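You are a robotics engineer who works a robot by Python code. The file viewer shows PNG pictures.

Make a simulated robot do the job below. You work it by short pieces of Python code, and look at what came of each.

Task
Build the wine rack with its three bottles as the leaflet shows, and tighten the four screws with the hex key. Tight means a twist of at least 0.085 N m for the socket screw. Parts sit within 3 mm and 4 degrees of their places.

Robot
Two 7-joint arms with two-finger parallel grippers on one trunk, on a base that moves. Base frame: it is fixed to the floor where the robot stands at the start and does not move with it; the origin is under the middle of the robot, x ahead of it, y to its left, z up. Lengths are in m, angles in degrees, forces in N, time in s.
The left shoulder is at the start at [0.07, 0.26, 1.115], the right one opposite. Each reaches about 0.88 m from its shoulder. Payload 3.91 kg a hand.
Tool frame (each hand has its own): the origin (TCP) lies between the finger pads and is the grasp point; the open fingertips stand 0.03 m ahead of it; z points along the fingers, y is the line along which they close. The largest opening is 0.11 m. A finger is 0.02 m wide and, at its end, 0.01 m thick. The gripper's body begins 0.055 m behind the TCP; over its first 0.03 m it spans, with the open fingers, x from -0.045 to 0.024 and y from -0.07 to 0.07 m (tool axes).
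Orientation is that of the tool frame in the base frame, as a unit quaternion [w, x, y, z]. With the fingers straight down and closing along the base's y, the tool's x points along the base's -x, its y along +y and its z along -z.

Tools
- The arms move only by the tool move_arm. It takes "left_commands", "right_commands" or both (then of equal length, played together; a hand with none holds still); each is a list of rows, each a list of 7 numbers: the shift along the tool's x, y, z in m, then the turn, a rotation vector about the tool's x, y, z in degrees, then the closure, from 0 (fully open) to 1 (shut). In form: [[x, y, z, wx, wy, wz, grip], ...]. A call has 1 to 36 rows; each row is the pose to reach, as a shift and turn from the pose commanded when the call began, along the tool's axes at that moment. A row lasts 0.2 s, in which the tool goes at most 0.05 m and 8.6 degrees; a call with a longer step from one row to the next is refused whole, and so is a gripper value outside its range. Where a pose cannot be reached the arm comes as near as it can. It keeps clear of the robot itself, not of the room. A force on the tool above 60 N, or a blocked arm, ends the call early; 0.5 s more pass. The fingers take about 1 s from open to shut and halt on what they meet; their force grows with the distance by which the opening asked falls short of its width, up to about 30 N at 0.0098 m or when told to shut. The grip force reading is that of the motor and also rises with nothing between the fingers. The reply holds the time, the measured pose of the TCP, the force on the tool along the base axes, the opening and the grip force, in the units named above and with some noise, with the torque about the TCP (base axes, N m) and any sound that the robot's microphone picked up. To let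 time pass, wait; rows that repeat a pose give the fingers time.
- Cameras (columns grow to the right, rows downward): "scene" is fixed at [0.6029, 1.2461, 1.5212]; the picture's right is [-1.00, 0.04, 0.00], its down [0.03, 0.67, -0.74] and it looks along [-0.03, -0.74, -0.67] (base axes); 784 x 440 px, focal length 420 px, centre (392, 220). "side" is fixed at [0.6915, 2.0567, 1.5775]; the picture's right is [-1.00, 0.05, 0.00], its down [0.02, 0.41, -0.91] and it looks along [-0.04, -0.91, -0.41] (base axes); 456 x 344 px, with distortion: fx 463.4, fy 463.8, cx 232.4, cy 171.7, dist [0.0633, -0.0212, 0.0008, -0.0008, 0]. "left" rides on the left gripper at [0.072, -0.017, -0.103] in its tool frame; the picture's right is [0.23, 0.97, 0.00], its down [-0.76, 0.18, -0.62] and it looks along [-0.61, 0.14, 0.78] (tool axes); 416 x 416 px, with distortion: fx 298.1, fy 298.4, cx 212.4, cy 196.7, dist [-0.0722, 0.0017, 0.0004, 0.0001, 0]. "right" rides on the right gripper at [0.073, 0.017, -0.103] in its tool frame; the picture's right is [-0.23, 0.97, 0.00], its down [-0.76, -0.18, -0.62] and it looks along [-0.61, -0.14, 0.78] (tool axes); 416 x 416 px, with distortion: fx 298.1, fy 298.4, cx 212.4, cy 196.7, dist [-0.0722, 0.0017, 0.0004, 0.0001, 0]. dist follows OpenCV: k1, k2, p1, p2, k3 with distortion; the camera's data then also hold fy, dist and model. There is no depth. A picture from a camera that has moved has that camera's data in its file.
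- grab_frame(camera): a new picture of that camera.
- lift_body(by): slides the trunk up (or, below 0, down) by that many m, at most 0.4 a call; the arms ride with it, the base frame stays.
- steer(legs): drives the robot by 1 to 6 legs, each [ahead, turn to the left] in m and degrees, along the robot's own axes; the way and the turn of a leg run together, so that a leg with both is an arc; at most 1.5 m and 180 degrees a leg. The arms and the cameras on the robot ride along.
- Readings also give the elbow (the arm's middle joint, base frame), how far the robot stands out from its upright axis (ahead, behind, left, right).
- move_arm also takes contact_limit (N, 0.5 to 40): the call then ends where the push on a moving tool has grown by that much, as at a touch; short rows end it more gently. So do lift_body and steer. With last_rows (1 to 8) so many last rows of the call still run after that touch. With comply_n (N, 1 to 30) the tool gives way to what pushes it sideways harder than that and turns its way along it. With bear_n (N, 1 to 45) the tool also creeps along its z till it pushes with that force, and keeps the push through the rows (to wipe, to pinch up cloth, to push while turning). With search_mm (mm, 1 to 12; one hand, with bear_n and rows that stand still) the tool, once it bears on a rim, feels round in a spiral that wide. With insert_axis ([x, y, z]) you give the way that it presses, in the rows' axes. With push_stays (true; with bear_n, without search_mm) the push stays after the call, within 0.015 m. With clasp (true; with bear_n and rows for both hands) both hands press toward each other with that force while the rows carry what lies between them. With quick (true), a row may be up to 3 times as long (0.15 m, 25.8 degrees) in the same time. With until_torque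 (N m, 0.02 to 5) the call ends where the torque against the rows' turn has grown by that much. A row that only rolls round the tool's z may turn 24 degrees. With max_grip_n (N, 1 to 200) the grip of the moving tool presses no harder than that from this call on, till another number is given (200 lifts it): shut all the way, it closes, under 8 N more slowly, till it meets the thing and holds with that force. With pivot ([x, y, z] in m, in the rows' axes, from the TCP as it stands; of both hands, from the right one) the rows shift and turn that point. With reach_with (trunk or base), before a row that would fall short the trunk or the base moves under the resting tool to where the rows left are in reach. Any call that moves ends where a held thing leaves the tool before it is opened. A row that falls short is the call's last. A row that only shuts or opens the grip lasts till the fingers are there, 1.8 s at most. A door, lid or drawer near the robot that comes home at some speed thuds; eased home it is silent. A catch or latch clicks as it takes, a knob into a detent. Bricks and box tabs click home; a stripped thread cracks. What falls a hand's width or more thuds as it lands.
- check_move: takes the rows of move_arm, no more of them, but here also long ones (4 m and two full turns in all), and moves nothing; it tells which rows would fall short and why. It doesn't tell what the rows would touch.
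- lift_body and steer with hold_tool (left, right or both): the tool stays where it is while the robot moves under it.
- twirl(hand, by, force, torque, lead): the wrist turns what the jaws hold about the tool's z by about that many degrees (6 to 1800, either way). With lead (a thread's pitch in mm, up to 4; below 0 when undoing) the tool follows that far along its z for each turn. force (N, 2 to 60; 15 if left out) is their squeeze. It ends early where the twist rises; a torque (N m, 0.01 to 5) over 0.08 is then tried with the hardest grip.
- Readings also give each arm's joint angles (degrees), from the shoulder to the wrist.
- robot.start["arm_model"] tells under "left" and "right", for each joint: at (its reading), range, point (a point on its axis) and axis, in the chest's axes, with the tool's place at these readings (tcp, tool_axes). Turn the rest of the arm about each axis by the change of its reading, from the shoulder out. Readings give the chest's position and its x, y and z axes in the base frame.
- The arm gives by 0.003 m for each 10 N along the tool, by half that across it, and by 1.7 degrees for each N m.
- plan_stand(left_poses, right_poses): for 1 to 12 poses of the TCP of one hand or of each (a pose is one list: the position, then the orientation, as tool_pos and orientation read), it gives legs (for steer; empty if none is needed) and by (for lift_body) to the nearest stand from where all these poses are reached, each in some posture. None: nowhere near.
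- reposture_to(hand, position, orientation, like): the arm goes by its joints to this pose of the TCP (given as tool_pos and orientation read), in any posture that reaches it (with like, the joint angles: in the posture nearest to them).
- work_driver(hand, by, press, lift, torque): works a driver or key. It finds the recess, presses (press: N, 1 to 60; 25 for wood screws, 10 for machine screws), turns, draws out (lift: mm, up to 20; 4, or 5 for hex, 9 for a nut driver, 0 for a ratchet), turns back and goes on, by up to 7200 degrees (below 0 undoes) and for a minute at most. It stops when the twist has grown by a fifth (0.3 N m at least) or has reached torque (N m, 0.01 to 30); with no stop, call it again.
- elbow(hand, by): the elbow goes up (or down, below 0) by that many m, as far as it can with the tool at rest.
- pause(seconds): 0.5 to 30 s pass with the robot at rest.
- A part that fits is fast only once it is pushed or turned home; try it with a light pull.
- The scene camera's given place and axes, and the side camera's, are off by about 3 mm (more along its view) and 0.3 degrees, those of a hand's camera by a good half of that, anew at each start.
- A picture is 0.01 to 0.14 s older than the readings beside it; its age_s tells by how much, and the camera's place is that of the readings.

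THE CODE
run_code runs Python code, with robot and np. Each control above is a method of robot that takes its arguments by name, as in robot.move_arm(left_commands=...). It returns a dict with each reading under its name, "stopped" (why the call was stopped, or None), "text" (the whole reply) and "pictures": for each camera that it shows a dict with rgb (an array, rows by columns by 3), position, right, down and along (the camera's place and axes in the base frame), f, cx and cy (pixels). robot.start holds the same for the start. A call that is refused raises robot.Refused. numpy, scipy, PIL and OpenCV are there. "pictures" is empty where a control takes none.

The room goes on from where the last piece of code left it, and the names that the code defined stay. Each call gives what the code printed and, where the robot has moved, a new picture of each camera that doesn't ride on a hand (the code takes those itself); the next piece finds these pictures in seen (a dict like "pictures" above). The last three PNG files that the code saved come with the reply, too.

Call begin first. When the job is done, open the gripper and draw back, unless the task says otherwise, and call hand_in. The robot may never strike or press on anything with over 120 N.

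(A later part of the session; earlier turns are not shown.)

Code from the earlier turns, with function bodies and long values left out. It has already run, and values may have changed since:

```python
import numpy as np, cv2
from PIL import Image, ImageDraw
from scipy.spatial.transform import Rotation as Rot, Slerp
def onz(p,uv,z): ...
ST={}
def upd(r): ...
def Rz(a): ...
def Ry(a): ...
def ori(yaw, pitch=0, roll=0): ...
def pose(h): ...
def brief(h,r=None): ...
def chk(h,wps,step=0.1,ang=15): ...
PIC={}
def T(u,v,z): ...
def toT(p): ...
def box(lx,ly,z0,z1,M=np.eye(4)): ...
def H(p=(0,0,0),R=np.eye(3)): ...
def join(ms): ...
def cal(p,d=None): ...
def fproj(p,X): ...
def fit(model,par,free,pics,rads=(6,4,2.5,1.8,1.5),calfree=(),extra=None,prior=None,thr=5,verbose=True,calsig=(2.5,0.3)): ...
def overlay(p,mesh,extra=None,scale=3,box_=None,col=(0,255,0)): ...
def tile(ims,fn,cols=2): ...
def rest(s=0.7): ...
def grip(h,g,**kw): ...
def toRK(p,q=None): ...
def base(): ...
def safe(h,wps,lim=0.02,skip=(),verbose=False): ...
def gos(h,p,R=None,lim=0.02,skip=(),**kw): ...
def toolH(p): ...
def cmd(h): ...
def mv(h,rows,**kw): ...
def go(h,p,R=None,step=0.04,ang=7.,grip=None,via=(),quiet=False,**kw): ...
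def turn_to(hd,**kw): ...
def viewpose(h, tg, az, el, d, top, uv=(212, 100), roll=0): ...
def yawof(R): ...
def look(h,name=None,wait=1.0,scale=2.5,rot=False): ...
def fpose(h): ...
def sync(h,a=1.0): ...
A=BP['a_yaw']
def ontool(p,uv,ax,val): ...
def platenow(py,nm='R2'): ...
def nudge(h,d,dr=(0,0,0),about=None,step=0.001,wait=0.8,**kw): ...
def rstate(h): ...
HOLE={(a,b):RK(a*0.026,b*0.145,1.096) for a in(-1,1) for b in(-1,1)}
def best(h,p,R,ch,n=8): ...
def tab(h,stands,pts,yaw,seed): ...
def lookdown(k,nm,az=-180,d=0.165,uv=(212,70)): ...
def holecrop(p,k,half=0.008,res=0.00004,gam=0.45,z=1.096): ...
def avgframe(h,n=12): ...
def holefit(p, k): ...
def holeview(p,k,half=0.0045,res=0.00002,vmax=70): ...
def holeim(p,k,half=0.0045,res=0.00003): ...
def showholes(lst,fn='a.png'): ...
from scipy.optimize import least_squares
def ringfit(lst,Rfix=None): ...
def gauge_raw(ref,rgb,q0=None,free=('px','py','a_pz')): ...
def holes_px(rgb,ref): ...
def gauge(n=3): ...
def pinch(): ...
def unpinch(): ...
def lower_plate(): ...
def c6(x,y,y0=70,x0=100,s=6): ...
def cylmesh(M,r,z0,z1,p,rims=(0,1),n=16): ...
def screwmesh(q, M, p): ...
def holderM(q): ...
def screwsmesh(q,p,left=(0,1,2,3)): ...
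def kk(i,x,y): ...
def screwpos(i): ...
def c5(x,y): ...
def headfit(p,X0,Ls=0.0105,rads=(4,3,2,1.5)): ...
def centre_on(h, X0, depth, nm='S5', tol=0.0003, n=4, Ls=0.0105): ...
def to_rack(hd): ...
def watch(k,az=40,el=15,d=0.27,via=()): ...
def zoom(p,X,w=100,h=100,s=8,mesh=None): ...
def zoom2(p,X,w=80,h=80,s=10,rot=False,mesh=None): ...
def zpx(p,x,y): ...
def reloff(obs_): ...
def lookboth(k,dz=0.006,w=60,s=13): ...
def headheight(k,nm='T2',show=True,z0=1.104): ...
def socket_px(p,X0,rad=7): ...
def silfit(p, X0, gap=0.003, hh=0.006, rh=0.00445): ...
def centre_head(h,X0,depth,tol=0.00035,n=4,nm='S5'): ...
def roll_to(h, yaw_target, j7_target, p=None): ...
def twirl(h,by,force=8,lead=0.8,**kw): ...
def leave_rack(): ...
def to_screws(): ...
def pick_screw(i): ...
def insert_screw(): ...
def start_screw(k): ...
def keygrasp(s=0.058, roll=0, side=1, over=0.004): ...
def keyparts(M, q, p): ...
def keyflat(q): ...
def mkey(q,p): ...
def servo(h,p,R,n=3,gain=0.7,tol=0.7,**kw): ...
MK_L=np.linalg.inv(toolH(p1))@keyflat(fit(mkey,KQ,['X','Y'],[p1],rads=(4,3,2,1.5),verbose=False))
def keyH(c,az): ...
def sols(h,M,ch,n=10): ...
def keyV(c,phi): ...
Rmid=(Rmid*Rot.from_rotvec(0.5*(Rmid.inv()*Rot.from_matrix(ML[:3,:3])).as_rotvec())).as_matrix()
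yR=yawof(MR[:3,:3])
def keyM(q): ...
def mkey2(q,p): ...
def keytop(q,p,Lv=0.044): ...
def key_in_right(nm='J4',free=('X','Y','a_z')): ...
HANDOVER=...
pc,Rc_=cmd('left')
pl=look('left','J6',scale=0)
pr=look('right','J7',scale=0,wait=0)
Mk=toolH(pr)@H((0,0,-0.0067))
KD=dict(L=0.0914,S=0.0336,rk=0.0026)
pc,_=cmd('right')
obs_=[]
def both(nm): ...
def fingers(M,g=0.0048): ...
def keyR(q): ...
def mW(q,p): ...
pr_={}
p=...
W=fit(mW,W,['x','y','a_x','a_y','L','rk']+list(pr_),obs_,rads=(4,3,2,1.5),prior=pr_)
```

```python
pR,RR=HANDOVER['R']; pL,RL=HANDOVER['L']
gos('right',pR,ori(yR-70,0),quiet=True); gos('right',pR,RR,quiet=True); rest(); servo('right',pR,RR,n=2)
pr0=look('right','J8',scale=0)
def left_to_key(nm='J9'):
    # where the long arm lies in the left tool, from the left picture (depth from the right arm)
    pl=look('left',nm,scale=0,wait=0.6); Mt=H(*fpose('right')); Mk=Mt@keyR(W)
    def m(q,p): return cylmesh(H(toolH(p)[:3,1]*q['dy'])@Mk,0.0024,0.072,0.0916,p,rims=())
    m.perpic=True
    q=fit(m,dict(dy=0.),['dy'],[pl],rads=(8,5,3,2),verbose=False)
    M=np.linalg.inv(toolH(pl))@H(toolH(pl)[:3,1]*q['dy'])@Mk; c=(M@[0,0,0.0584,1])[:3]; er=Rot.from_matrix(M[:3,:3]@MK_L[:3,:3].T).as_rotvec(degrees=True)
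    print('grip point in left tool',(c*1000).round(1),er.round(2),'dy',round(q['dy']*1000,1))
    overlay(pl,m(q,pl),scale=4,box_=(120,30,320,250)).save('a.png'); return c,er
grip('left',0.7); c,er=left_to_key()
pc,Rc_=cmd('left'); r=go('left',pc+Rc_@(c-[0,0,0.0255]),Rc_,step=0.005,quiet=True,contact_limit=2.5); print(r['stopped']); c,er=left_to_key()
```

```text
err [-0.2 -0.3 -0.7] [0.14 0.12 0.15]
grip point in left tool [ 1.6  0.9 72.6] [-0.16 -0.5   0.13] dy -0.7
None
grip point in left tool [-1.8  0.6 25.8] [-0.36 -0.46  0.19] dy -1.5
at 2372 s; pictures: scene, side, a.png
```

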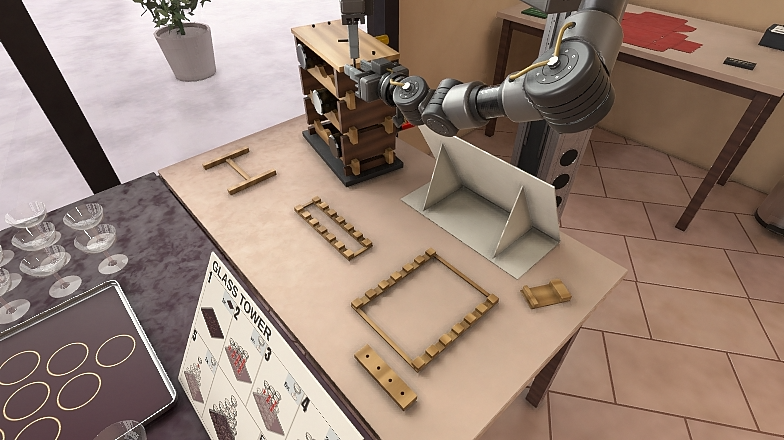

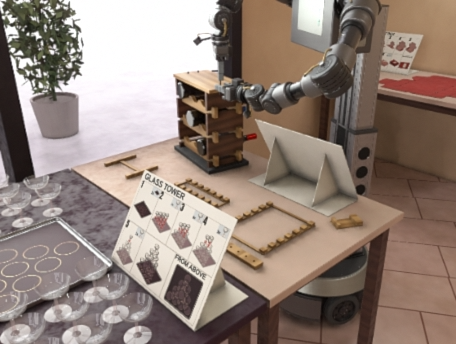

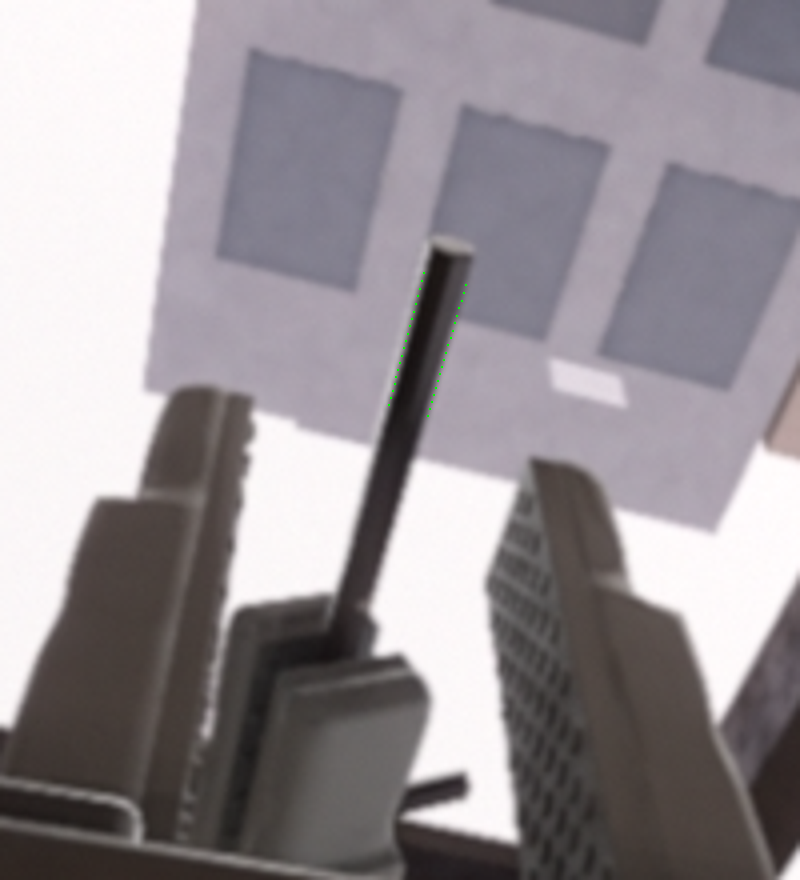

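```python
pc,Rc_=cmd('left'); go('left',pc+Rc_@np.array([0,0.0004,0.0005]),Rc_,step=0.0005,quiet=True); c,er=left_to_key()
r=mv('left',[[0,0,0,0,0,0,g] for g in [0.8,0.88]]); rest(0.5); grip('left',1.0,max_grip_n=200); rest(); brief('left'); brief('right')
def short_fit(p,q0=None,free=('x','y'),z=None):
    # key pose in the right tool from the short arm alone
    def m(q,p_): 
        M=toolH(p_)@H((q['x'],q['y'],q['z']),Rz(q['a_z'])); return cylmesh(M@H((0,0,0),Ry(90)),0.0026,0.012,0.0336,p_,rims=(1,))
    m.perpic=True
    q=dict(x=0.0008,y=0.,z=-0.0067,a_z=0.); q.update(q0 or {})
    return fit(m,q,list(free),[p],rads=(4,3,2,1.5),verbose=False),m
def endpatch(p): return p['rgb'][100:135,172:207].astype('f').mean(2)
def endshift(p,ref):
    a=ref['rgb'].astype('f').mean(2); b=p['rgb'].astype('f').mean(2)
    a=np.minimum(a,110); b=np.minimum(b,110)
    W_=np.eye(2,3,dtype='f'); cv2.findTransformECC(a[95:130,172:203].copy(),b[95:130,172:203].copy(),W_,cv2.MOTION_TRANSLATION,(3,100,1e-6),None,3)
    u0=np.array([189.5,112.5]); return (ontool(ref,u0+W_[:,2],2,-0.0067)-ontool(ref,u0,2,-0.0067))[:2]*1000
pA=look('right','J10',scale=0); print('closed',endshift(pA,pr0))
zref=fpose('right')[0][2]
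r=mv('right',[[0,0,0,0,0,0,g] for g in [0.93,0.88,0.86]]); rest(); brief('right'); brief('left')
pB=look('right','J11',scale=0); print('open',endshift(pB,pr0),(fpose('right')[0][2]-zref)*1000)
tile([Image.fromarray(p['rgb'][80:200,160:240]).resize((560,840),Image.LANCZOS) for p in(pr0,pA,pB)],'a.png',3)
```

```text
grip point in left tool [-1.5  0.  25.9] [-0.26 -0.46  0.18] dy -0.3
left p [0.6366 0.321  1.1377] z [ 0.579 -0.816 -0.001] yaw -54.7 F [-1.1, 0.4, -0.5] T [0.04, -0.06, 0.02] gap 0.0044 30.8 q [53.3, 44.3, -95.8, 103.7, 17.7, 14.2, 56.7] stop None t 2376.4
right p [0.6512 0.2997 1.1917] z [-0.004 -0.008 -1.   ] yaw -174.8 F [0.4, 0.1, 0.1] T [-0.02, 0.03, 0.01] gap 0.0048 29.5 q [112.4, -13.3, -123.3, 79.6, -55.5, 28.1, 14.8] stop None t 2376.4
closed [-0.1453 -0.0758]
right p [0.6507 0.2978 1.1909] z [-0.004 -0.008 -1.   ] yaw -174.8 F [0.5, -0.1, -0.5] T [0.01, -0.01, 0.01] gap 0.0159 0.1 q [112.4, -13.4, -123.3, 79.5, -55.6, 28.3, 14.7] stop None t 2379.7
left p [0.6367 0.3211 1.1377] z [ 0.579 -0.816  0.001] yaw -54.7 F [-1.2, -0.2, -0.5] T [0.0, 0.01, 0.01] gap 0.0044 30.0 q [53.3, 44.3, -95.8, 103.7, 17.6, 14.2, 56.8] stop None t 2379.7
open [-0.1601 -0.141 ] -0.1766126173865512
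at 2381 s; pictures: scene, side, a.png
```

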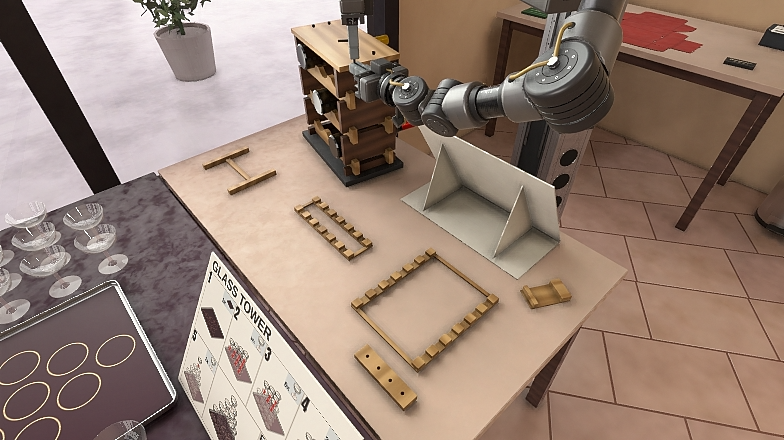

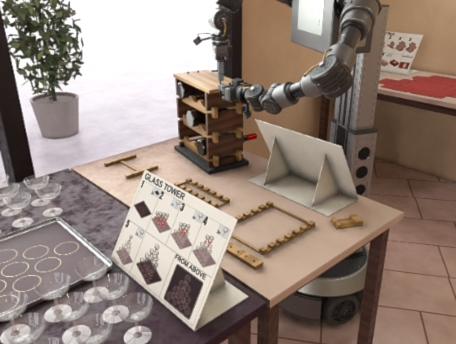

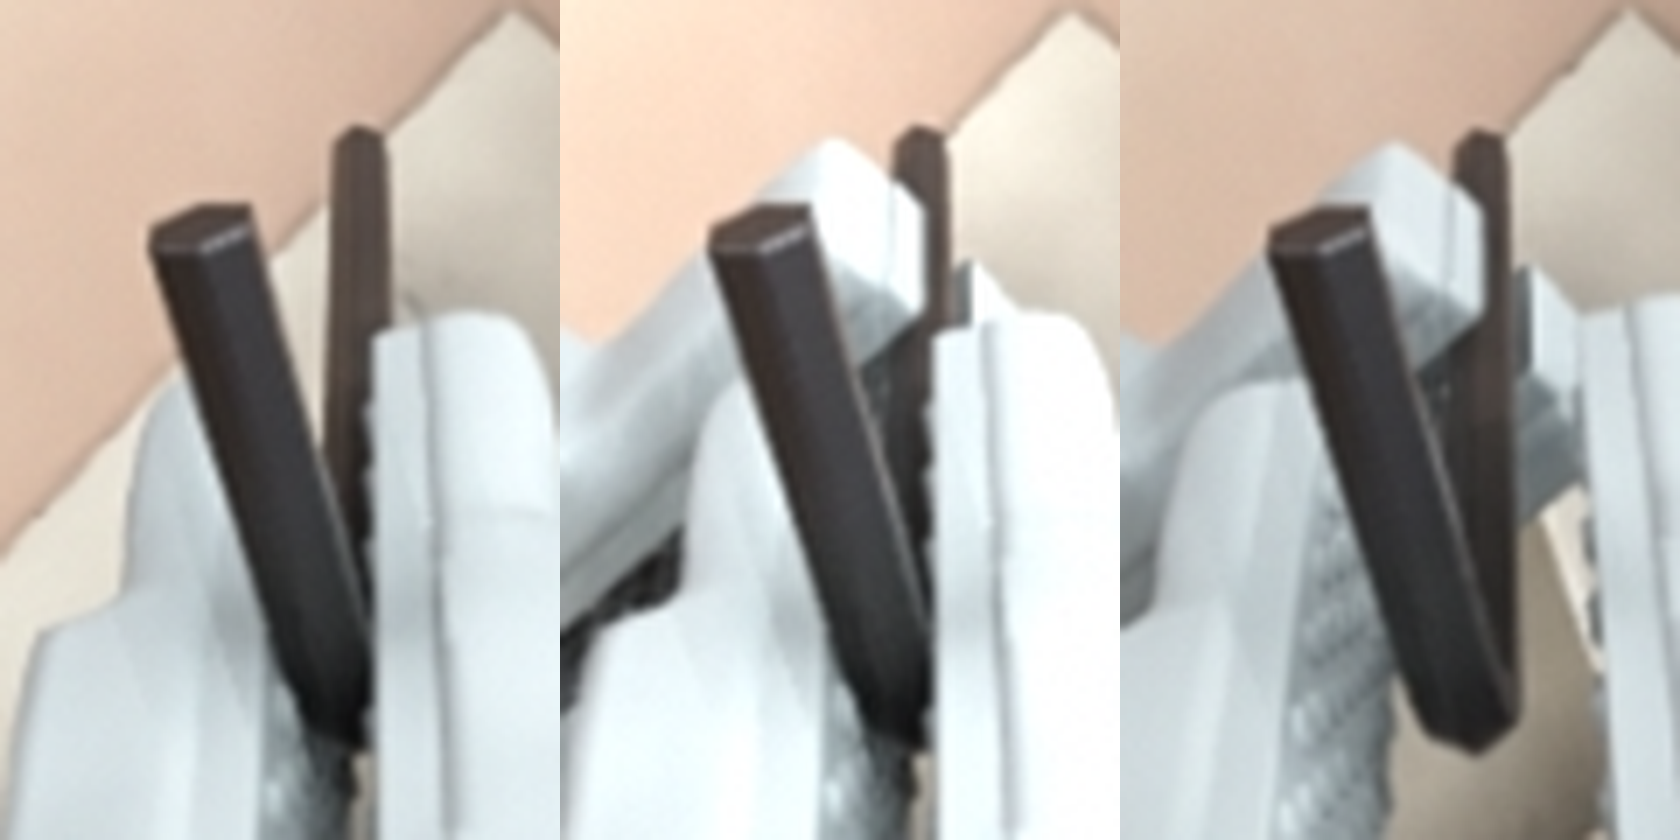

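```python
def tipshift(p,ref):
    def f(p_):
        g=p_['rgb'].astype('f').mean(2)[92:104,206:218]; bg=np.percentile(g,85); m=np.clip((bg*0.85-g)/(bg*0.85-75),0,1)
        cols=m[:,3:8].sum(0).mean(); xs=(m[8:10]*np.arange(12)).sum()/m[8:10].sum()
        return np.array([206+xs,104-cols])
    u0=f(ref); u1=f(p); u1[0]=u0[0]
    return (ontool(ref,u1,2,0.085)-ontool(ref,u0,2,0.085))[0]*1000
def g2():
    p=look('right','J11',scale=0,wait=0.7); e=endshift(p,pr0); t=tipshift(p,pr0); dz=(p['tool'][0][2]-zref)*1000
    print('end',e.round(2),'tip',round(t,2),'dz',round(dz,2)); return e,t
e,t=g2()
for i in range(6):
    ex=e[0]+0.9; ey=e[1]+0.0; et=t+1.35
    if abs(ex)<0.25 and abs(ey)<0.3 and abs(et)<0.35: break
    pc,Rc_=cmd('right'); g_=0.7 if i==0 else 0.5; ay=np.degrees((et-ex)/92)
    go('right',pc+g_*Rc_@np.array([ex,ey,0])/1000,Rc_@Ry(g_*ay),step=0.0004,ang=0.15,quiet=True); e,t=g2()
```

```text
end [-0.19 -0.14] tip -0.34 dz -0.18
end [-0.38 -0.95] tip -0.95 dz -0.13
end [-0.7   0.27] tip -1.14 dz -0.26
at 2384 s; pictures: scene, side
```

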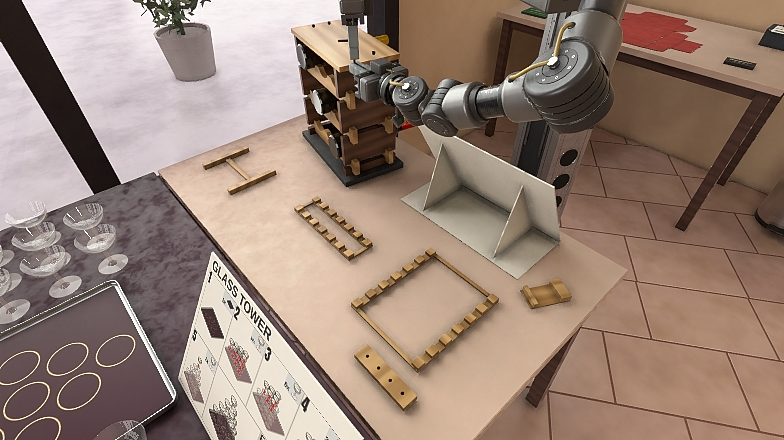

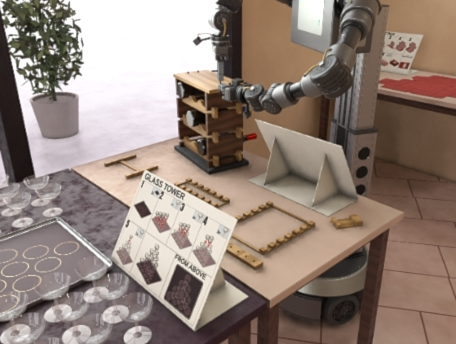

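```python
grip('right',1.0,max_grip_n=200); rest(1.0); brief('right'); brief('left'); g2()
HANDOVER=dict(L=fpose('left'),R=fpose('right'),base=base(),qL=list(ST['left_joint angles']),qR=list(ST['right_joint angles']))
r=mv('left',[[0,0,0,0,0,0,g] for g in [0.92,0.85,0.75,0.65]]); rest(0.5)
pc,Rc_=cmd('left'); go('left',pc-Rc_[:,2]*0.05,Rc_,step=0.008,quiet=True,contact_limit=3); grip('left',0.0); rest(); g2(); brief('right')
KREF=PIC['J11']
pc,_=cmd('right'); obs_=[]
for i,dy in enumerate((30,-60,-150)):
    gos('right',pc,ori(yR+dy,0),quiet=True,lim=0.02); both('W%d'%i)
for i,p in enumerate(obs_): p['idx']=i
W0=dict(W,x=0.,y=0.,a_x=0.,a_y=0.); 
for k_ in pr_: W0[k_]=0.
W=fit(mW,W0,['x','y','a_x','a_y','L','rk']+list(pr_),obs_,rads=(4,3,2,1.5),prior=pr_,verbose=False)
print('tip',(keyR(W)@[0,0,W['L'],1])[:3]*1000,'at fingertips',(keyR(W)@[0,0,0.037,1])[:3]*1000)
gos('right',pc,ori(yR-60,0),quiet=True,lim=0.02); brief('right')
```

```text
right p [0.6508 0.2998 1.1915] z [-0.002 -0.01  -1.   ] yaw -174.8 F [0.9, -0.9, 0.1] T [-0.02, 0.01, -0.03] gap 0.0044 29.9 q [112.3, -13.6, -123.4, 79.1, -55.7, 28.4, 14.6] stop None t 2385.5
left p [0.6366 0.3214 1.1377] z [ 0.581 -0.814  0.   ] yaw -54.5 F [0.1, 1.3, 0.9] T [0.0, 0.02, 0.05] gap 0.004 29.4 q [53.3, 44.4, -95.8, 103.7, 17.7, 14.2, 56.8] stop None t 2385.5
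end [-0.93  0.  ] tip -1.28 dz -0.43
end [-0.93 -0.03] tip -1.38 dz -1.06
right p [0.6519 0.2996 1.1905] z [-0.004 -0.008 -1.   ] yaw -174.8 F [-0.1, 0.3, -0.9] T [0.0, 0.02, 0.03] gap 0.0044 29.8 q [112.2, -13.4, -123.4, 79.2, -55.6, 28.3, 14.6] stop None t 2393.7
tip [ 0.5163 -0.1852 84.7983] at fingertips [ 0.204  -0.3516 30.2992]
right p [0.6522 0.2988 1.191 ] z [ 0.004 -0.005 -1.   ] yaw 124.8 F [0.7, 0.2, -0.5] T [0.0, -0.04, 0.02] gap 0.0044 30.3 q [111.8, -13.0, -122.2, 79.3, -56.9, 27.2, 74.5] stop None t 2406.7
at 2407 s; pictures: scene, side
```

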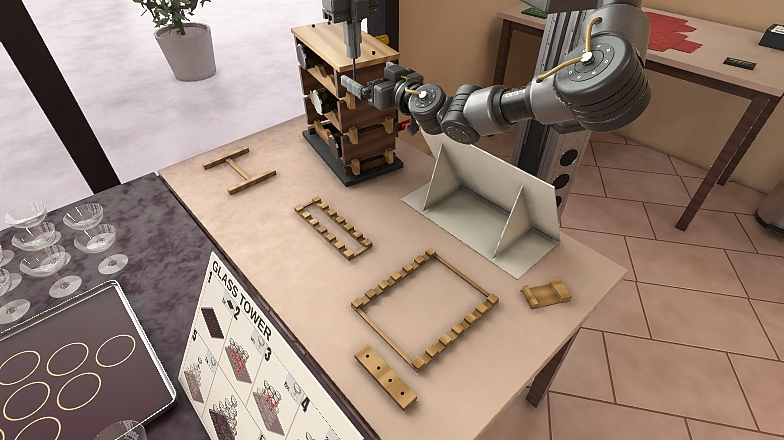

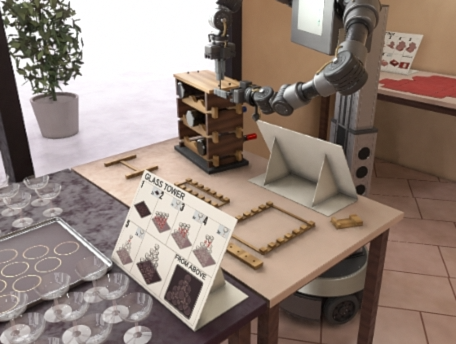

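```python
pc,Rc_=cmd('right'); gos('right',np.r_[pc[:2],1.25],Rc_,quiet=True,step=0.015)
pc,Rc_=cmd('left'); gos('left',T(0.76,-0.03,1.20),Rmid,via=[(pc+[0,0,0.02]-Rc_[:,2]*0.03,Rc_)],quiet=True); brief('left')
turn_to(-35); print(toT(pose('left')[0]),toT(pose('right')[0])); brief('right')
for k in [(1,1),(1,-1)]:
  for az in (-110,-130):
    for d in (0.3,0.42):
      for top in (0,):
        po,Ro=viewpose('left',HOLE[k]+[0,0,0.015],A+az,14,d,top,uv=(208,80))
        try: w=safe('left',[(po,Ro)],0.02)
        except RuntimeError: continue
        print(k,az,d,top,toRK(po).round(3),chk('left',[(po,Ro)],0.05,10)[:60],w)
```

```text
left p [0.6023 0.4645 1.1972] z [ 0.412 -0.573 -0.708] yaw -54.4 F [0.8, 0.0, -0.6] T [0.02, 0.05, 0.0] gap 0.1097 0.1 q [89.0, 59.5, -98.5, 115.1, -38.2, 6.8, 76.8] stop None t 2410.2
base [  0.196  -0.016 -35.1  ] None
[ 0.7512 -0.1282  1.198 ] [ 0.6545 -0.2733  1.2482]
right p [0.6781 0.2078 1.2482] z [ 0.003 -0.002 -1.   ] yaw 114.5 F [0.3, 0.3, 0.1] T [0.04, 0.01, 0.01] gap 0.0044 30.0 q [118.0, -12.2, -120.3, 79.6, -58.6, 33.0, 74.0] stop None t 2413.1
(1, 1) -110 0.3 0 [0.083 0.299 1.193] every row is in reach (0.202, 'plate', 'body')
(1, 1) -110 0.42 0 [0.123 0.409 1.222] every row is in reach (0.272, 'plate', 'body')
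(1, 1) -130 0.3 0 [0.133 0.27  1.193] every row is in reach (0.19, 'plate', 'body')
(1, 1) -130 0.42 0 [0.207 0.359 1.222] every row is in reach (0.26, 'glassleaf', 'cam')
(1, -1) -110 0.3 0 [0.083 0.009 1.193] left hand would fall short: row 6, 7, 8 (row 6: the arm woul (0.069, 'plate', 'cam')
(1, -1) -110 0.42 0 [0.123 0.119 1.222] every row is in reach (0.13, 'plate', 'body')
(1, -1) -130 0.3 0 [ 0.133 -0.02   1.193] left hand would fall short: row 8 (row 8: the arm would meet (0.108, 'plate', 'body')
(1, -1) -130 0.42 0 [0.207 0.069 1.222] every row is in reach (0.162, 'plate', 'body')
at 2413 s; pictures: scene, side
```

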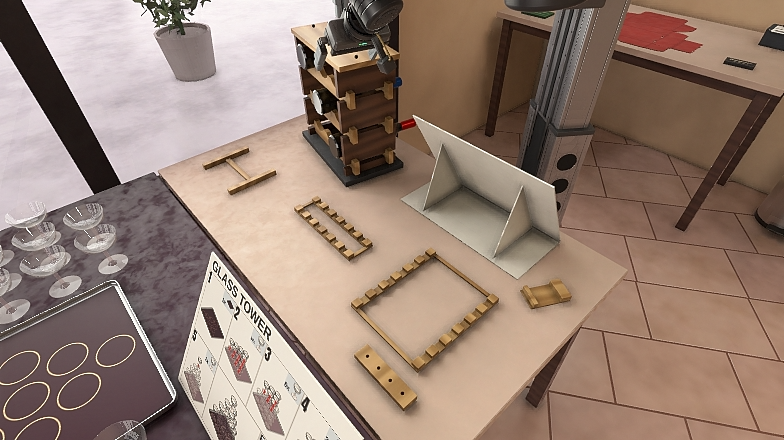

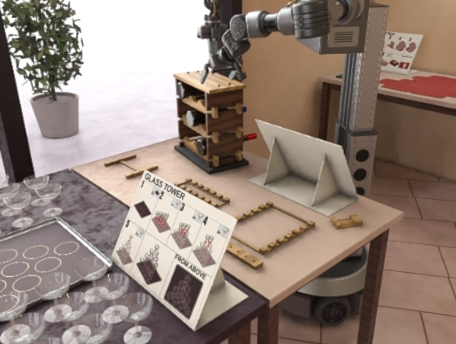

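```python
k=(1,1); TIP=np.array([0.0003,-0.0001,0.085]); ZH=1.1036
Rd=ori(A+90,0)
def headP(k,z=None): return np.r_[HOLE[k][:2],z or ZH]
gos('right',headP(k)+[0,0,0.085+0.05],Rd,quiet=True,step=0.02)
def watchL(k,az=-120,d=0.31,el=14):
    po,Ro=viewpose('left',HOLE[k]+[0,0,0.015],A+az,el,d,0,uv=(208,80)); gos('left',po,Ro,quiet=True,grip=0.0); brief('left')
watchL(k)
gos('right',headP(k)+[0,0,0.085+0.022],Rd,quiet=True,step=0.01); rest(); brief('right')
def lookkey(k,z=None,w=60,s=13,dz=0.005):
    pr=look('right','U1',scale=0,wait=0.6); pl=look('left','U0',scale=0,wait=0)
    tile([zoom2(pr,headP(k,z),w,w,s),zoom2(pl,headP(k,z)+[0,0,dz],w,w,s,True)],'a.png')
    print('tcp',(toRK(pr['tool'][0])*1000).round(1),'z',(Rz(A).T@pr['tool'][1][:,2]).round(3),'F',(Rz(A).T@ST['right_contact_force']).round(1),'T',(Rz(A).T@ST['right_ft_torque']).round(2),'gap',ST['right_finger_gap'],ST['right_gripper_force'])
    return pr,pl
pr,pl=lookkey(k,dz=0.01); X,t,me=silfit(pr,headP(k)); print('head in tool',t*1000)
```

```text
left p [0.6565 0.3132 1.1964] z [-0.001 -0.856 -0.517] yaw -97.2 F [-0.3, 0.6, 0.8] T [0.03, -0.01, -0.01] gap 0.1097 0.1 q [83.7, 50.4, -98.2, 102.7, -31.1, 31.2, 44.5] stop None t 2416.6
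right p [0.652  0.1385 1.2103] z [ 0.001 -0.003 -1.   ] yaw 118.4 F [-0.2, 0.5, -0.8] T [-0.01, 0.0, 0.02] gap 0.0044 29.8 q [115.8, -1.8, -120.2, 97.9, -56.0, 21.5, 75.4] stop None t 2418.5
tcp [  24.3  144.9 1210.8] z [ 0.    -0.002 -1.   ] F [ 0.6 -0.6 -0.7] T [-0.    0.01  0.  ] gap 0.0044 30.5
head in tool [  2.3272  -1.8079 107.2264]
at 2419 s; pictures: scene, side, a.png
```

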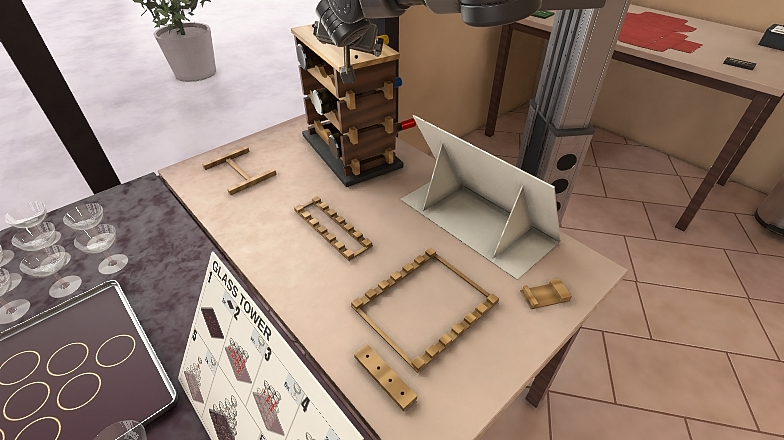

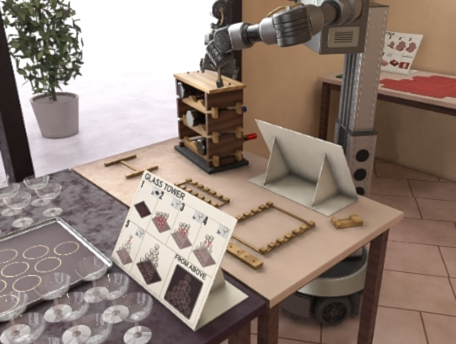

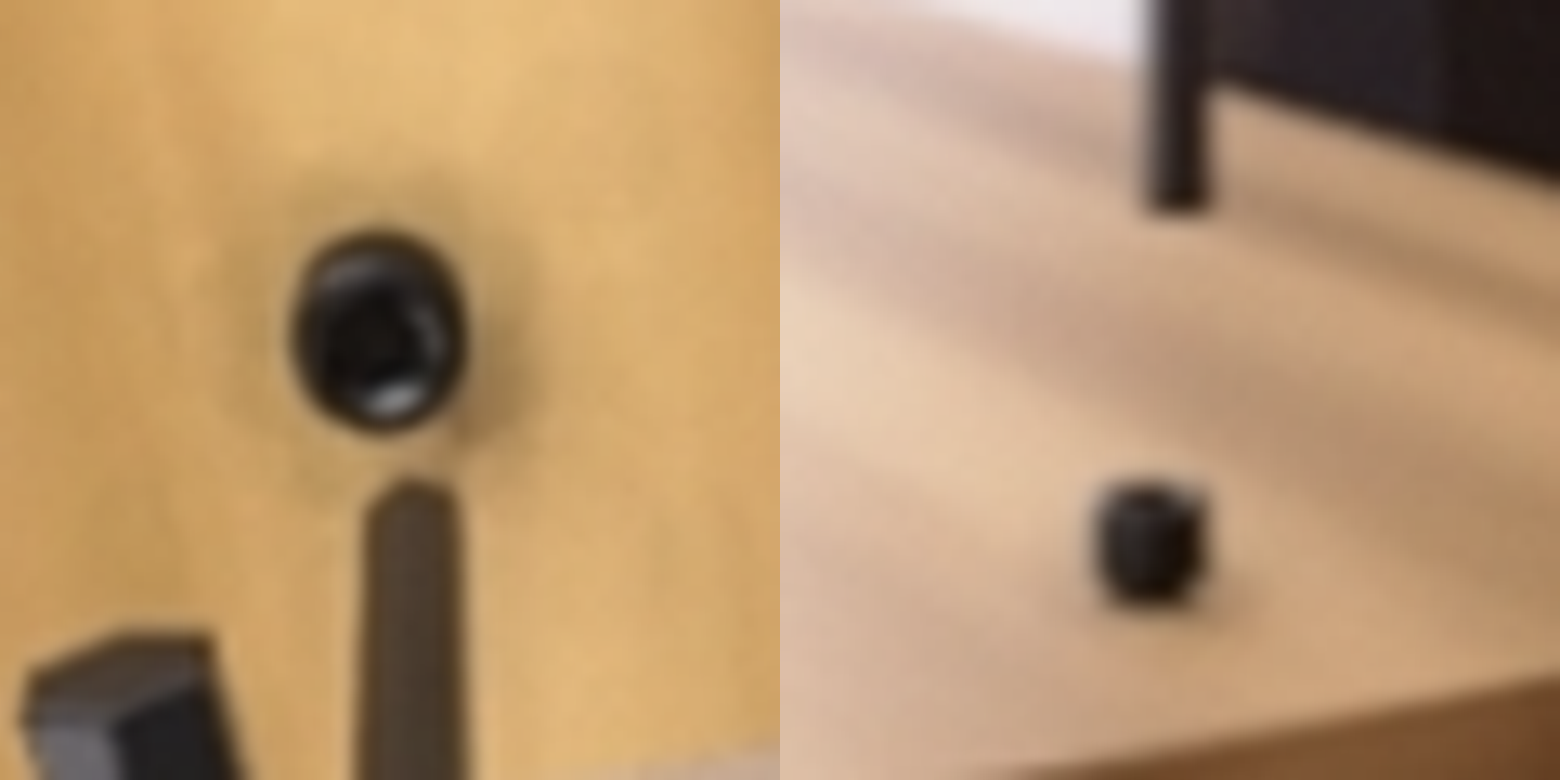

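```python
def reloff(obs_,z=1.096):
    def res(d):
        out=[]
        for p,uh,ut in obs_:
            Xh=onz(cal(p),uh,z); out+=list(np.array(fproj(cal(p),(Xh+Rz(A)@d/1000)[None]))[0]-ut)
        return out
    s=least_squares(res,[0,0,10.]); return s.x.round(2),np.round(s.fun,2)
d,_=reloff([(pr,zpx(pr,381,350),zpx(pr,412,527)),(pl,zpx(pl,1152,492),zpx(pl,1178,205))],ZH); print(d,_)
print('by tool',-(Rz(A).T@pr['tool'][1]@(t-TIP))*1000, 'tip px',fproj(cal(pr),(toolH(pr)@np.r_[TIP,1])[None,:3]),zpx(pr,412,527))
nudge('right',[-d[0]/1000*0.8,-d[1]/1000*0.8,-0.010],step=0.002,wait=0); nudge('right',[0,0,-(d[2]-16.5)/1000],step=0.001)
pr,pl=lookkey(k)
```

```text
[-1.35  1.81 21.86] [ 0.01  0.    0.01 -0.  ]
by tool [-1.7046  2.0763 22.2221] tip px [[211.7365 103.7954]] [211.2308 103.0769]
tcp [  25.9  144.6 1196.2] z [-0.    -0.002 -1.   ] F [ 0.3  0.3 -0.4] T [0.   0.   0.02] gap 0.0044 30.3
at 2423 s; pictures: scene, side, a.png
```

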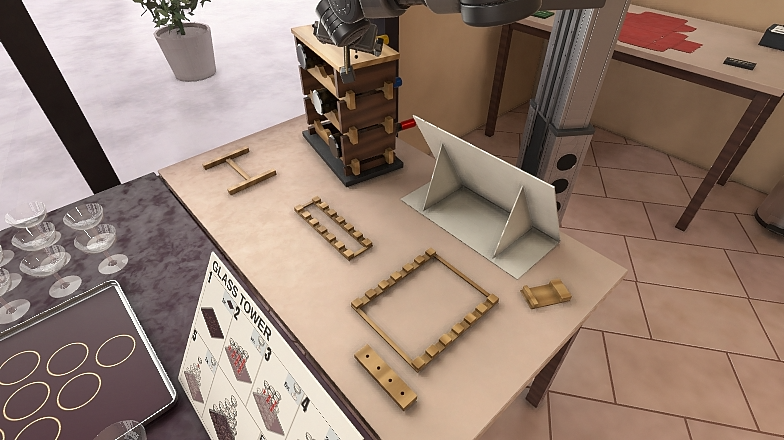

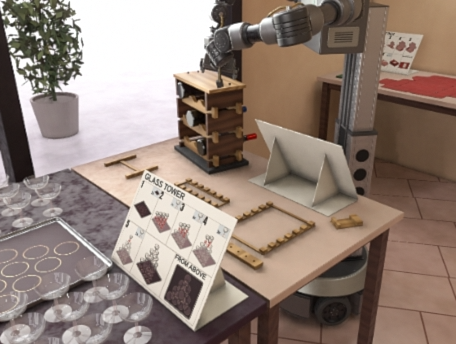

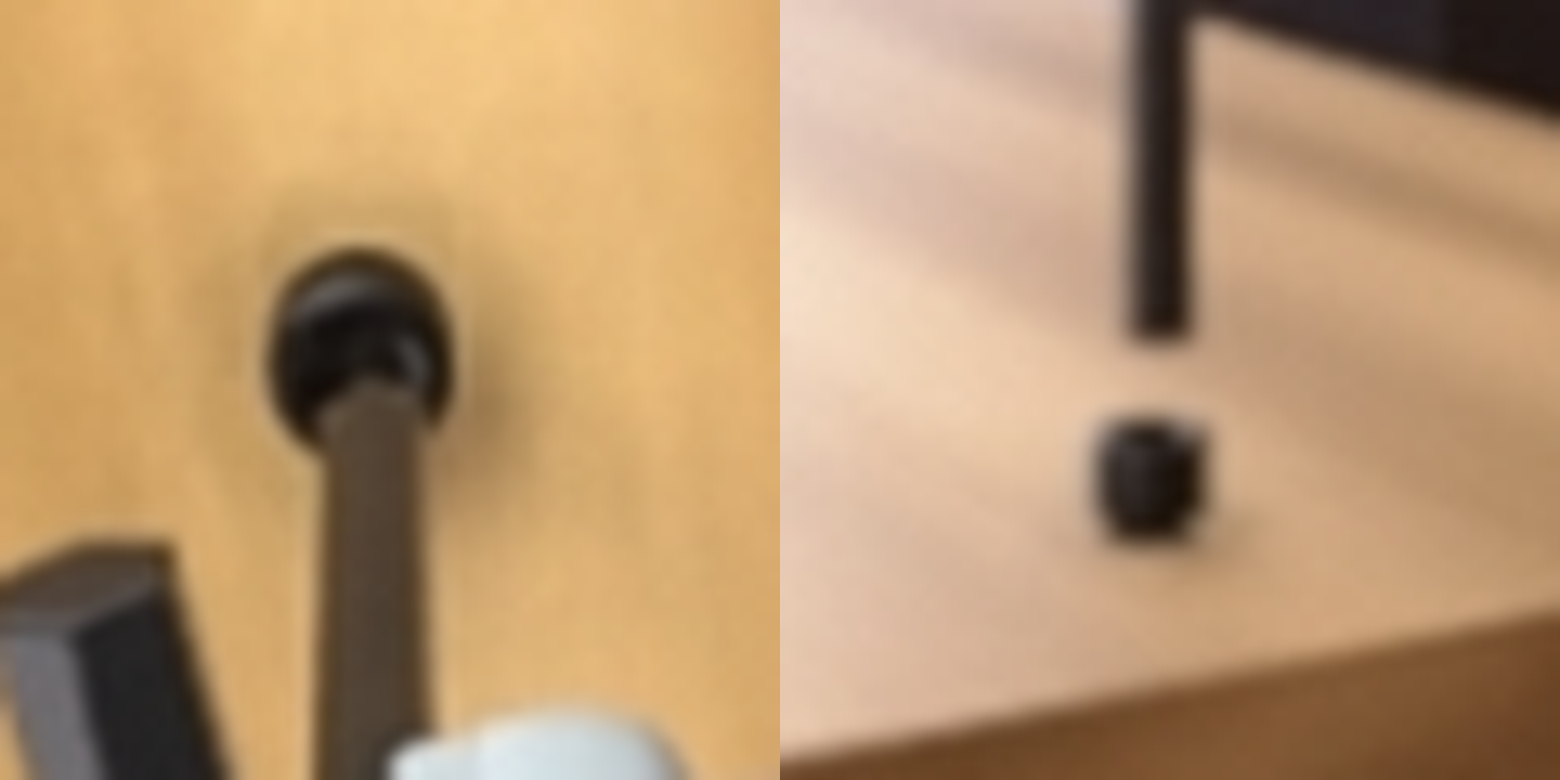

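```python
d,_=reloff([(pr,zpx(pr,361,372),zpx(pr,372,430)),(pl,zpx(pl,1152,430),zpx(pl,1161,336))],ZH); print(d,_)
nudge('right',[-d[0]/1000*0.6,-d[1]/1000*0.6,-0.0015],step=0.0007)
def driver(by=1440,press=10,lift=5,torque=0.15):
    t0=ST['t'] if 't' in ST else 0
    r=robot.work_driver(hand='right',by=by,press=press,lift=lift,torque=torque); upd(r); t=r['text']
    print(t[t.find('chest axes'):].split('\n',1)[-1],'| stopped:',r['stopped']); 
    print([l for l in t.split('\n') if 'sound' in l or 'heard' in l or l.startswith('right_contact') or l.startswith('right_ft')])
    rest(0.5); sync('right'); brief('right'); return r
r=driver()
pr,pl=lookkey(k)
```

```text
[-0.5   0.46  7.11] [ 0.03  0.01  0.05 -0.  ]
turned: 578.0
stopped: the twist has grown | stopped: the twist has grown
['right_contact_force: [-0.9, 0.1, 1.0]', 'right_ft_torque: [0.03, 0.13, 0.01]']
right p [0.6543 0.1387 1.184 ] z [ 0.009  0.009 -1.   ] yaw 53.2 F [-0.8, 0.4, 0.5] T [-0.03, 0.1, 0.0] gap 0.0044 29.7 q [95.8, 3.1, -95.0, 92.6, -84.6, 5.1, 130.9] stop None t 2487.1
tcp [  26.3  143.2 1184.7] z [ 0.011  0.004 -1.   ] F [-0.7  0.2  0.7] T [ 0.01  0.11 -0.02] gap 0.0044 29.8
at 2488 s; pictures: scene, side, a.png
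```

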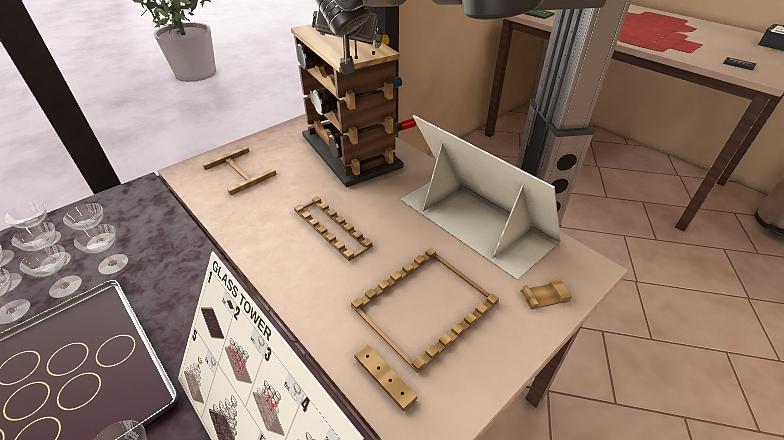

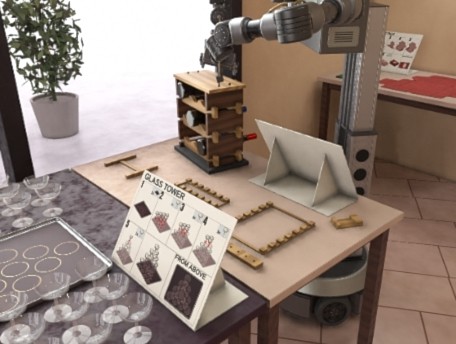

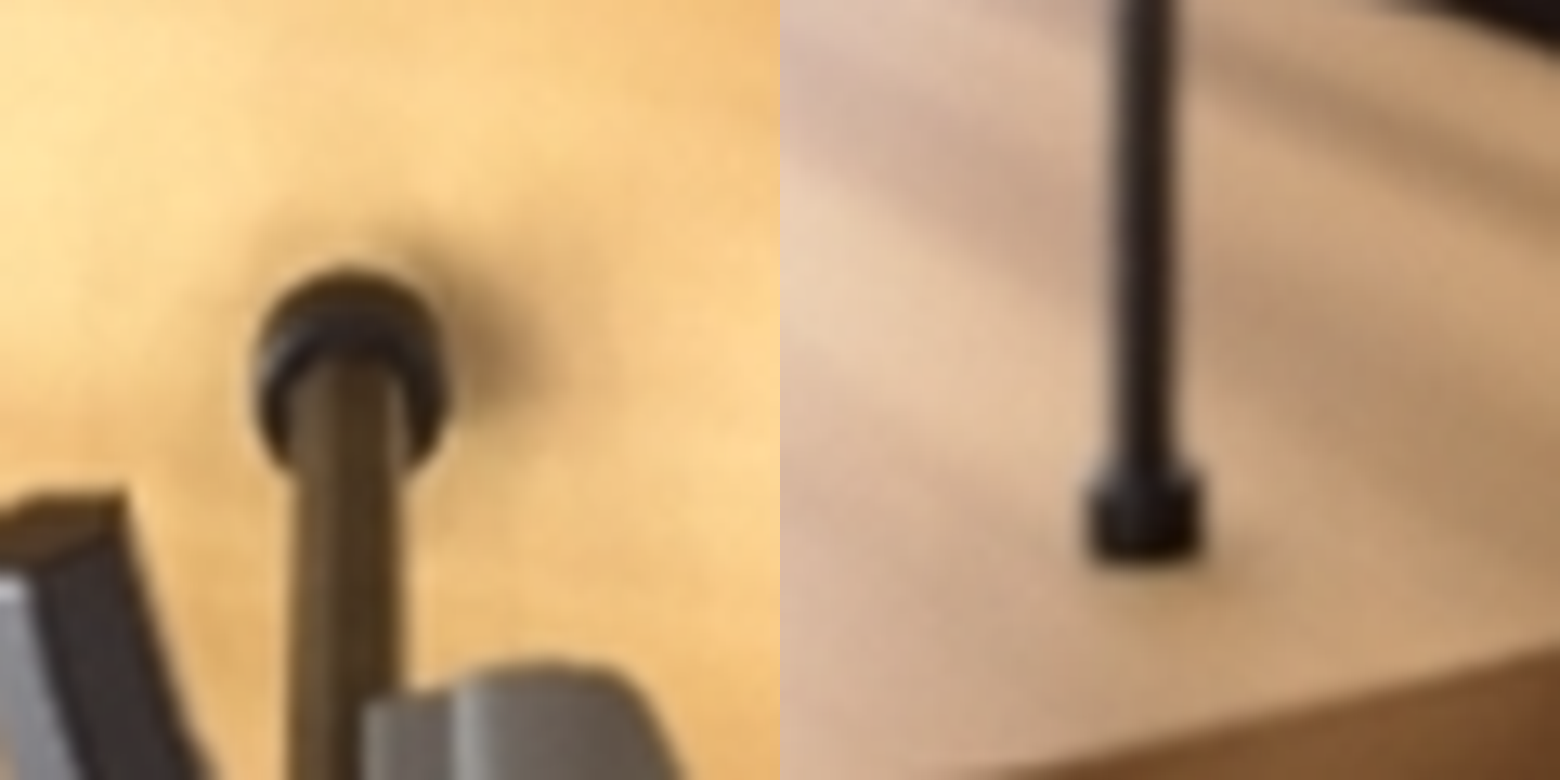

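```python
def meanFT(n=6):
    F=[];Tq=[]
    for i in range(n):
        rest(0.5); F.append(ST['right_contact_force']); Tq.append(ST['right_ft_torque'])
    R=pose('right')[1]; F=R.T@np.mean(F,0); Tq=R.T@np.mean(Tq,0)
    return F,Tq-np.cross(TIP,F)      # tool axes, torque about the key's tip
def proof(goal=0.125,stepdeg=2.0,maxdeg=40):
    F,Tq=meanFT(); y0=yawof(fpose('right')[1]); print('start F',F.round(1),'T',Tq.round(3))
    a=0
    while a<maxdeg:
        tz=-Tq[2]; s=stepdeg if tz<0.07 else stepdeg/2
        pc,Rc_=cmd('right'); r=go('right',pc,Rc_@Rz(s),ang=0.7,quiet=True); a+=s
        F,Tq=meanFT(3 if tz<0.05 else 6); print(a,'yaw',round(y0-yawof(pose('right')[1]),1),'F',F.round(1),'T',Tq.round(3),'gap',ST['right_finger_gap'],[l for l in r['text'].split('\n') if 'sound' in l or 'heard' in l])
        if -Tq[2]>=goal:
            F,Tq=meanFT(10); print('held: T',Tq.round(3))
            if -Tq[2]>=goal-0.008: break
    return a,-Tq[2]
a,tz=proof()
```

```text
start F [ 0.3  1.  -0.8] T [ 0.019  0.032 -0.001]
2.0 yaw 1.9 F [ 0.3  0.3 -0.2] T [ 0.023 -0.026 -0.01 ] gap 0.0044 []
4.0 yaw 3.9 F [ 0.7 -0.4  0.2] T [-0.007 -0.026 -0.001] gap 0.0044 []
6.0 yaw 6.2 F [-1.4  0.5 -2.9] T [-0.026  0.052 -0.006] gap 0.0044 []
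8.0 yaw 8.4 F [-0.3  0.9 -2.9] T [ 0.039 -0.032 -0.01 ] gap 0.0044 []
10.0 yaw 10.0 F [-0.5  0.8 -2.9] T [-0.01  -0.007 -0.016] gap 0.0044 []
12.0 yaw 12.3 F [ 0.   0.1 -3.1] T [0.004 0.009 0.01 ] gap 0.0044 []
14.0 yaw 13.9 F [-0.3  0.1 -3.3] T [0.004 0.056 0.017] gap 0.0044 []
16.0 yaw 16.2 F [-1.2  0.7 -0.9] T [ 0.005  0.071 -0.002] gap 0.0044 []
18.0 yaw 18.2 F [-0.7  0.9 -3. ] T [0.007 0.032 0.011] gap 0.0044 []
20.0 yaw 19.9 F [ 0.1  0.3 -2.8] T [0.013 0.013 0.   ] gap 0.0044 []
22.0 yaw 22.1 F [-0.7  0.7 -3.2] T [ 0.007 -0.01   0.028] gap 0.0044 []
24.0 yaw 24.3 F [-1.1 -0.5 -3.4] T [ 0.013  0.021 -0.007] gap 0.0044 []
26.0 yaw 26.0 F [-0.1 -0.2 -3.5] T [-0.018  0.012  0.   ] gap 0.0044 []
28.0 yaw 28.1 F [ 0.7  0.  -5. ] T [-0.047 -0.019 -0.01 ] gap 0.0044 []
30.0 yaw 30.3 F [-0.3 -0.4 -2.8] T [-0.034  0.051  0.003] gap 0.0044 []
32.0 yaw 32.0 F [-0.4 -0.2 -2.6] T [-0.014  0.05   0.003] gap 0.0044 []
34.0 yaw 34.3 F [ 0.9 -0.1 -2.2] T [ 0.009 -0.058 -0.01 ] gap 0.0044 []
36.0 yaw 35.9 F [-0.9  0.9 -3.7] T [0.016 0.028 0.004] gap 0.0044 []
38.0 yaw 38.1 F [-0.8  0.7 -5.4] T [0.024 0.015 0.01 ] gap 0.0044 []
40.0 yaw 40.1 F [-0.4  1.4 -0.7] T [ 0.037  0.043 -0.003] gap 0.0044 []
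at 2539 s; pictures: scene, side
```

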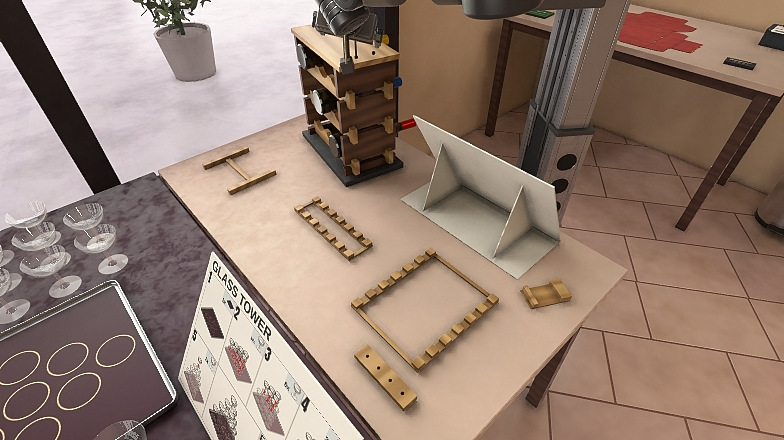

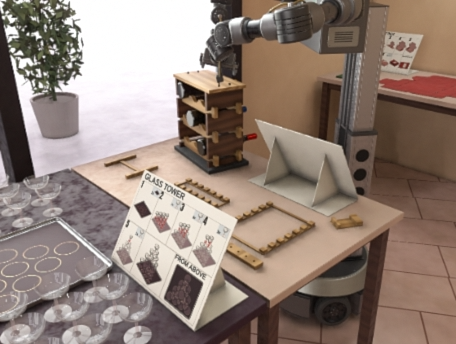

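```python
import inspect
r=robot.pause(seconds=0.5); upd(r); print(r['text'])
```

```text
t: 2539.7
left_tool_pos: [0.6568, 0.3134, 1.2155]
left_orientation: [0.385, 0.685, 0.539, -0.303]
left_contact_force: [0.5, 0.1, 0.8]
left_mean force: [0.17, -0.1, -0.04]
left_ft_torque: [0.0, 0.0, 0.01]
left_finger_gap: 0.1097
left_gripper_force: 0.1
left_joint angles: [85.3, 50.9, -96.9, 103.9, -32.4, 31.3, 46.4]
left_elbow: [0.4473, 0.6751, 1.4054]
right_tool_pos: [0.6531, 0.136, 1.1864]
right_orientation: [0.007, -0.116, 0.993, 0.003]
right_contact_force: [0.4, 1.4, 1.4]
right_mean force: [-0.33, 1.08, 0.8]
right_ft_torque: [0.08, 0.03, -0.01]
right_finger_gap: 0.0044
right_gripper_force: 30.1
right_joint angles: [99.9, 3.0, -100.7, 94.5, -78.6, 8.3, 172.9]
right_elbow: [0.6259, -0.0978, 1.4931]
trunk travel left (down, up): [-0.943, -0.003]
robot x, y, heading: [0.1612, 0.1127, 4.6]
stands out: [0.584, 0.284, 0.608, 0.324]
chest position: [0.1619, 0.1147, 1.4325]
chest axes: [[0.9966, 0.0823, -0.0001], [-0.0823, 0.9966, -0.0004], [0.0001, 0.0004, 1.0]]
at 2540 s; pictures: scene, side
```

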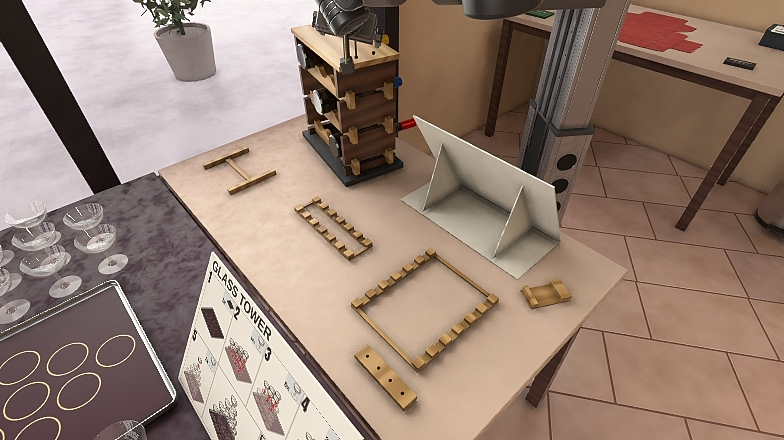

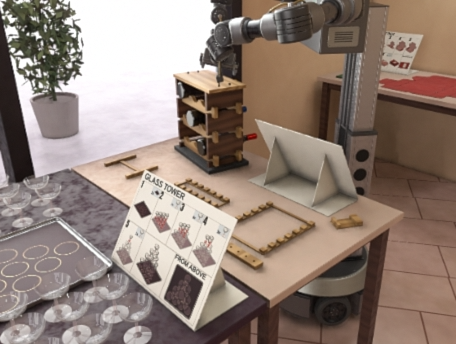

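```python
k=(1,1)
pr,pl=lookkey(k)
print(toRK(pr['tool'][0]+pr['tool'][1]@TIP)*1000)
tile([pr['rgb'],pl['rgb']],'b.png')
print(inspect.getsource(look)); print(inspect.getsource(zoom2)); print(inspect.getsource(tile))
```

```text
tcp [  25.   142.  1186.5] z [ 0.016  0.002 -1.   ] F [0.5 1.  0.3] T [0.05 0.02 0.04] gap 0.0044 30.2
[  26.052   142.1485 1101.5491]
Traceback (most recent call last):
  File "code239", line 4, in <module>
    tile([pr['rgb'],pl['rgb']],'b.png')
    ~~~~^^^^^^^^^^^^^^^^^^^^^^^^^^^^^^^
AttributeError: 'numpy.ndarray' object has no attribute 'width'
at 2540 s; pictures: scene, side, a.png
```

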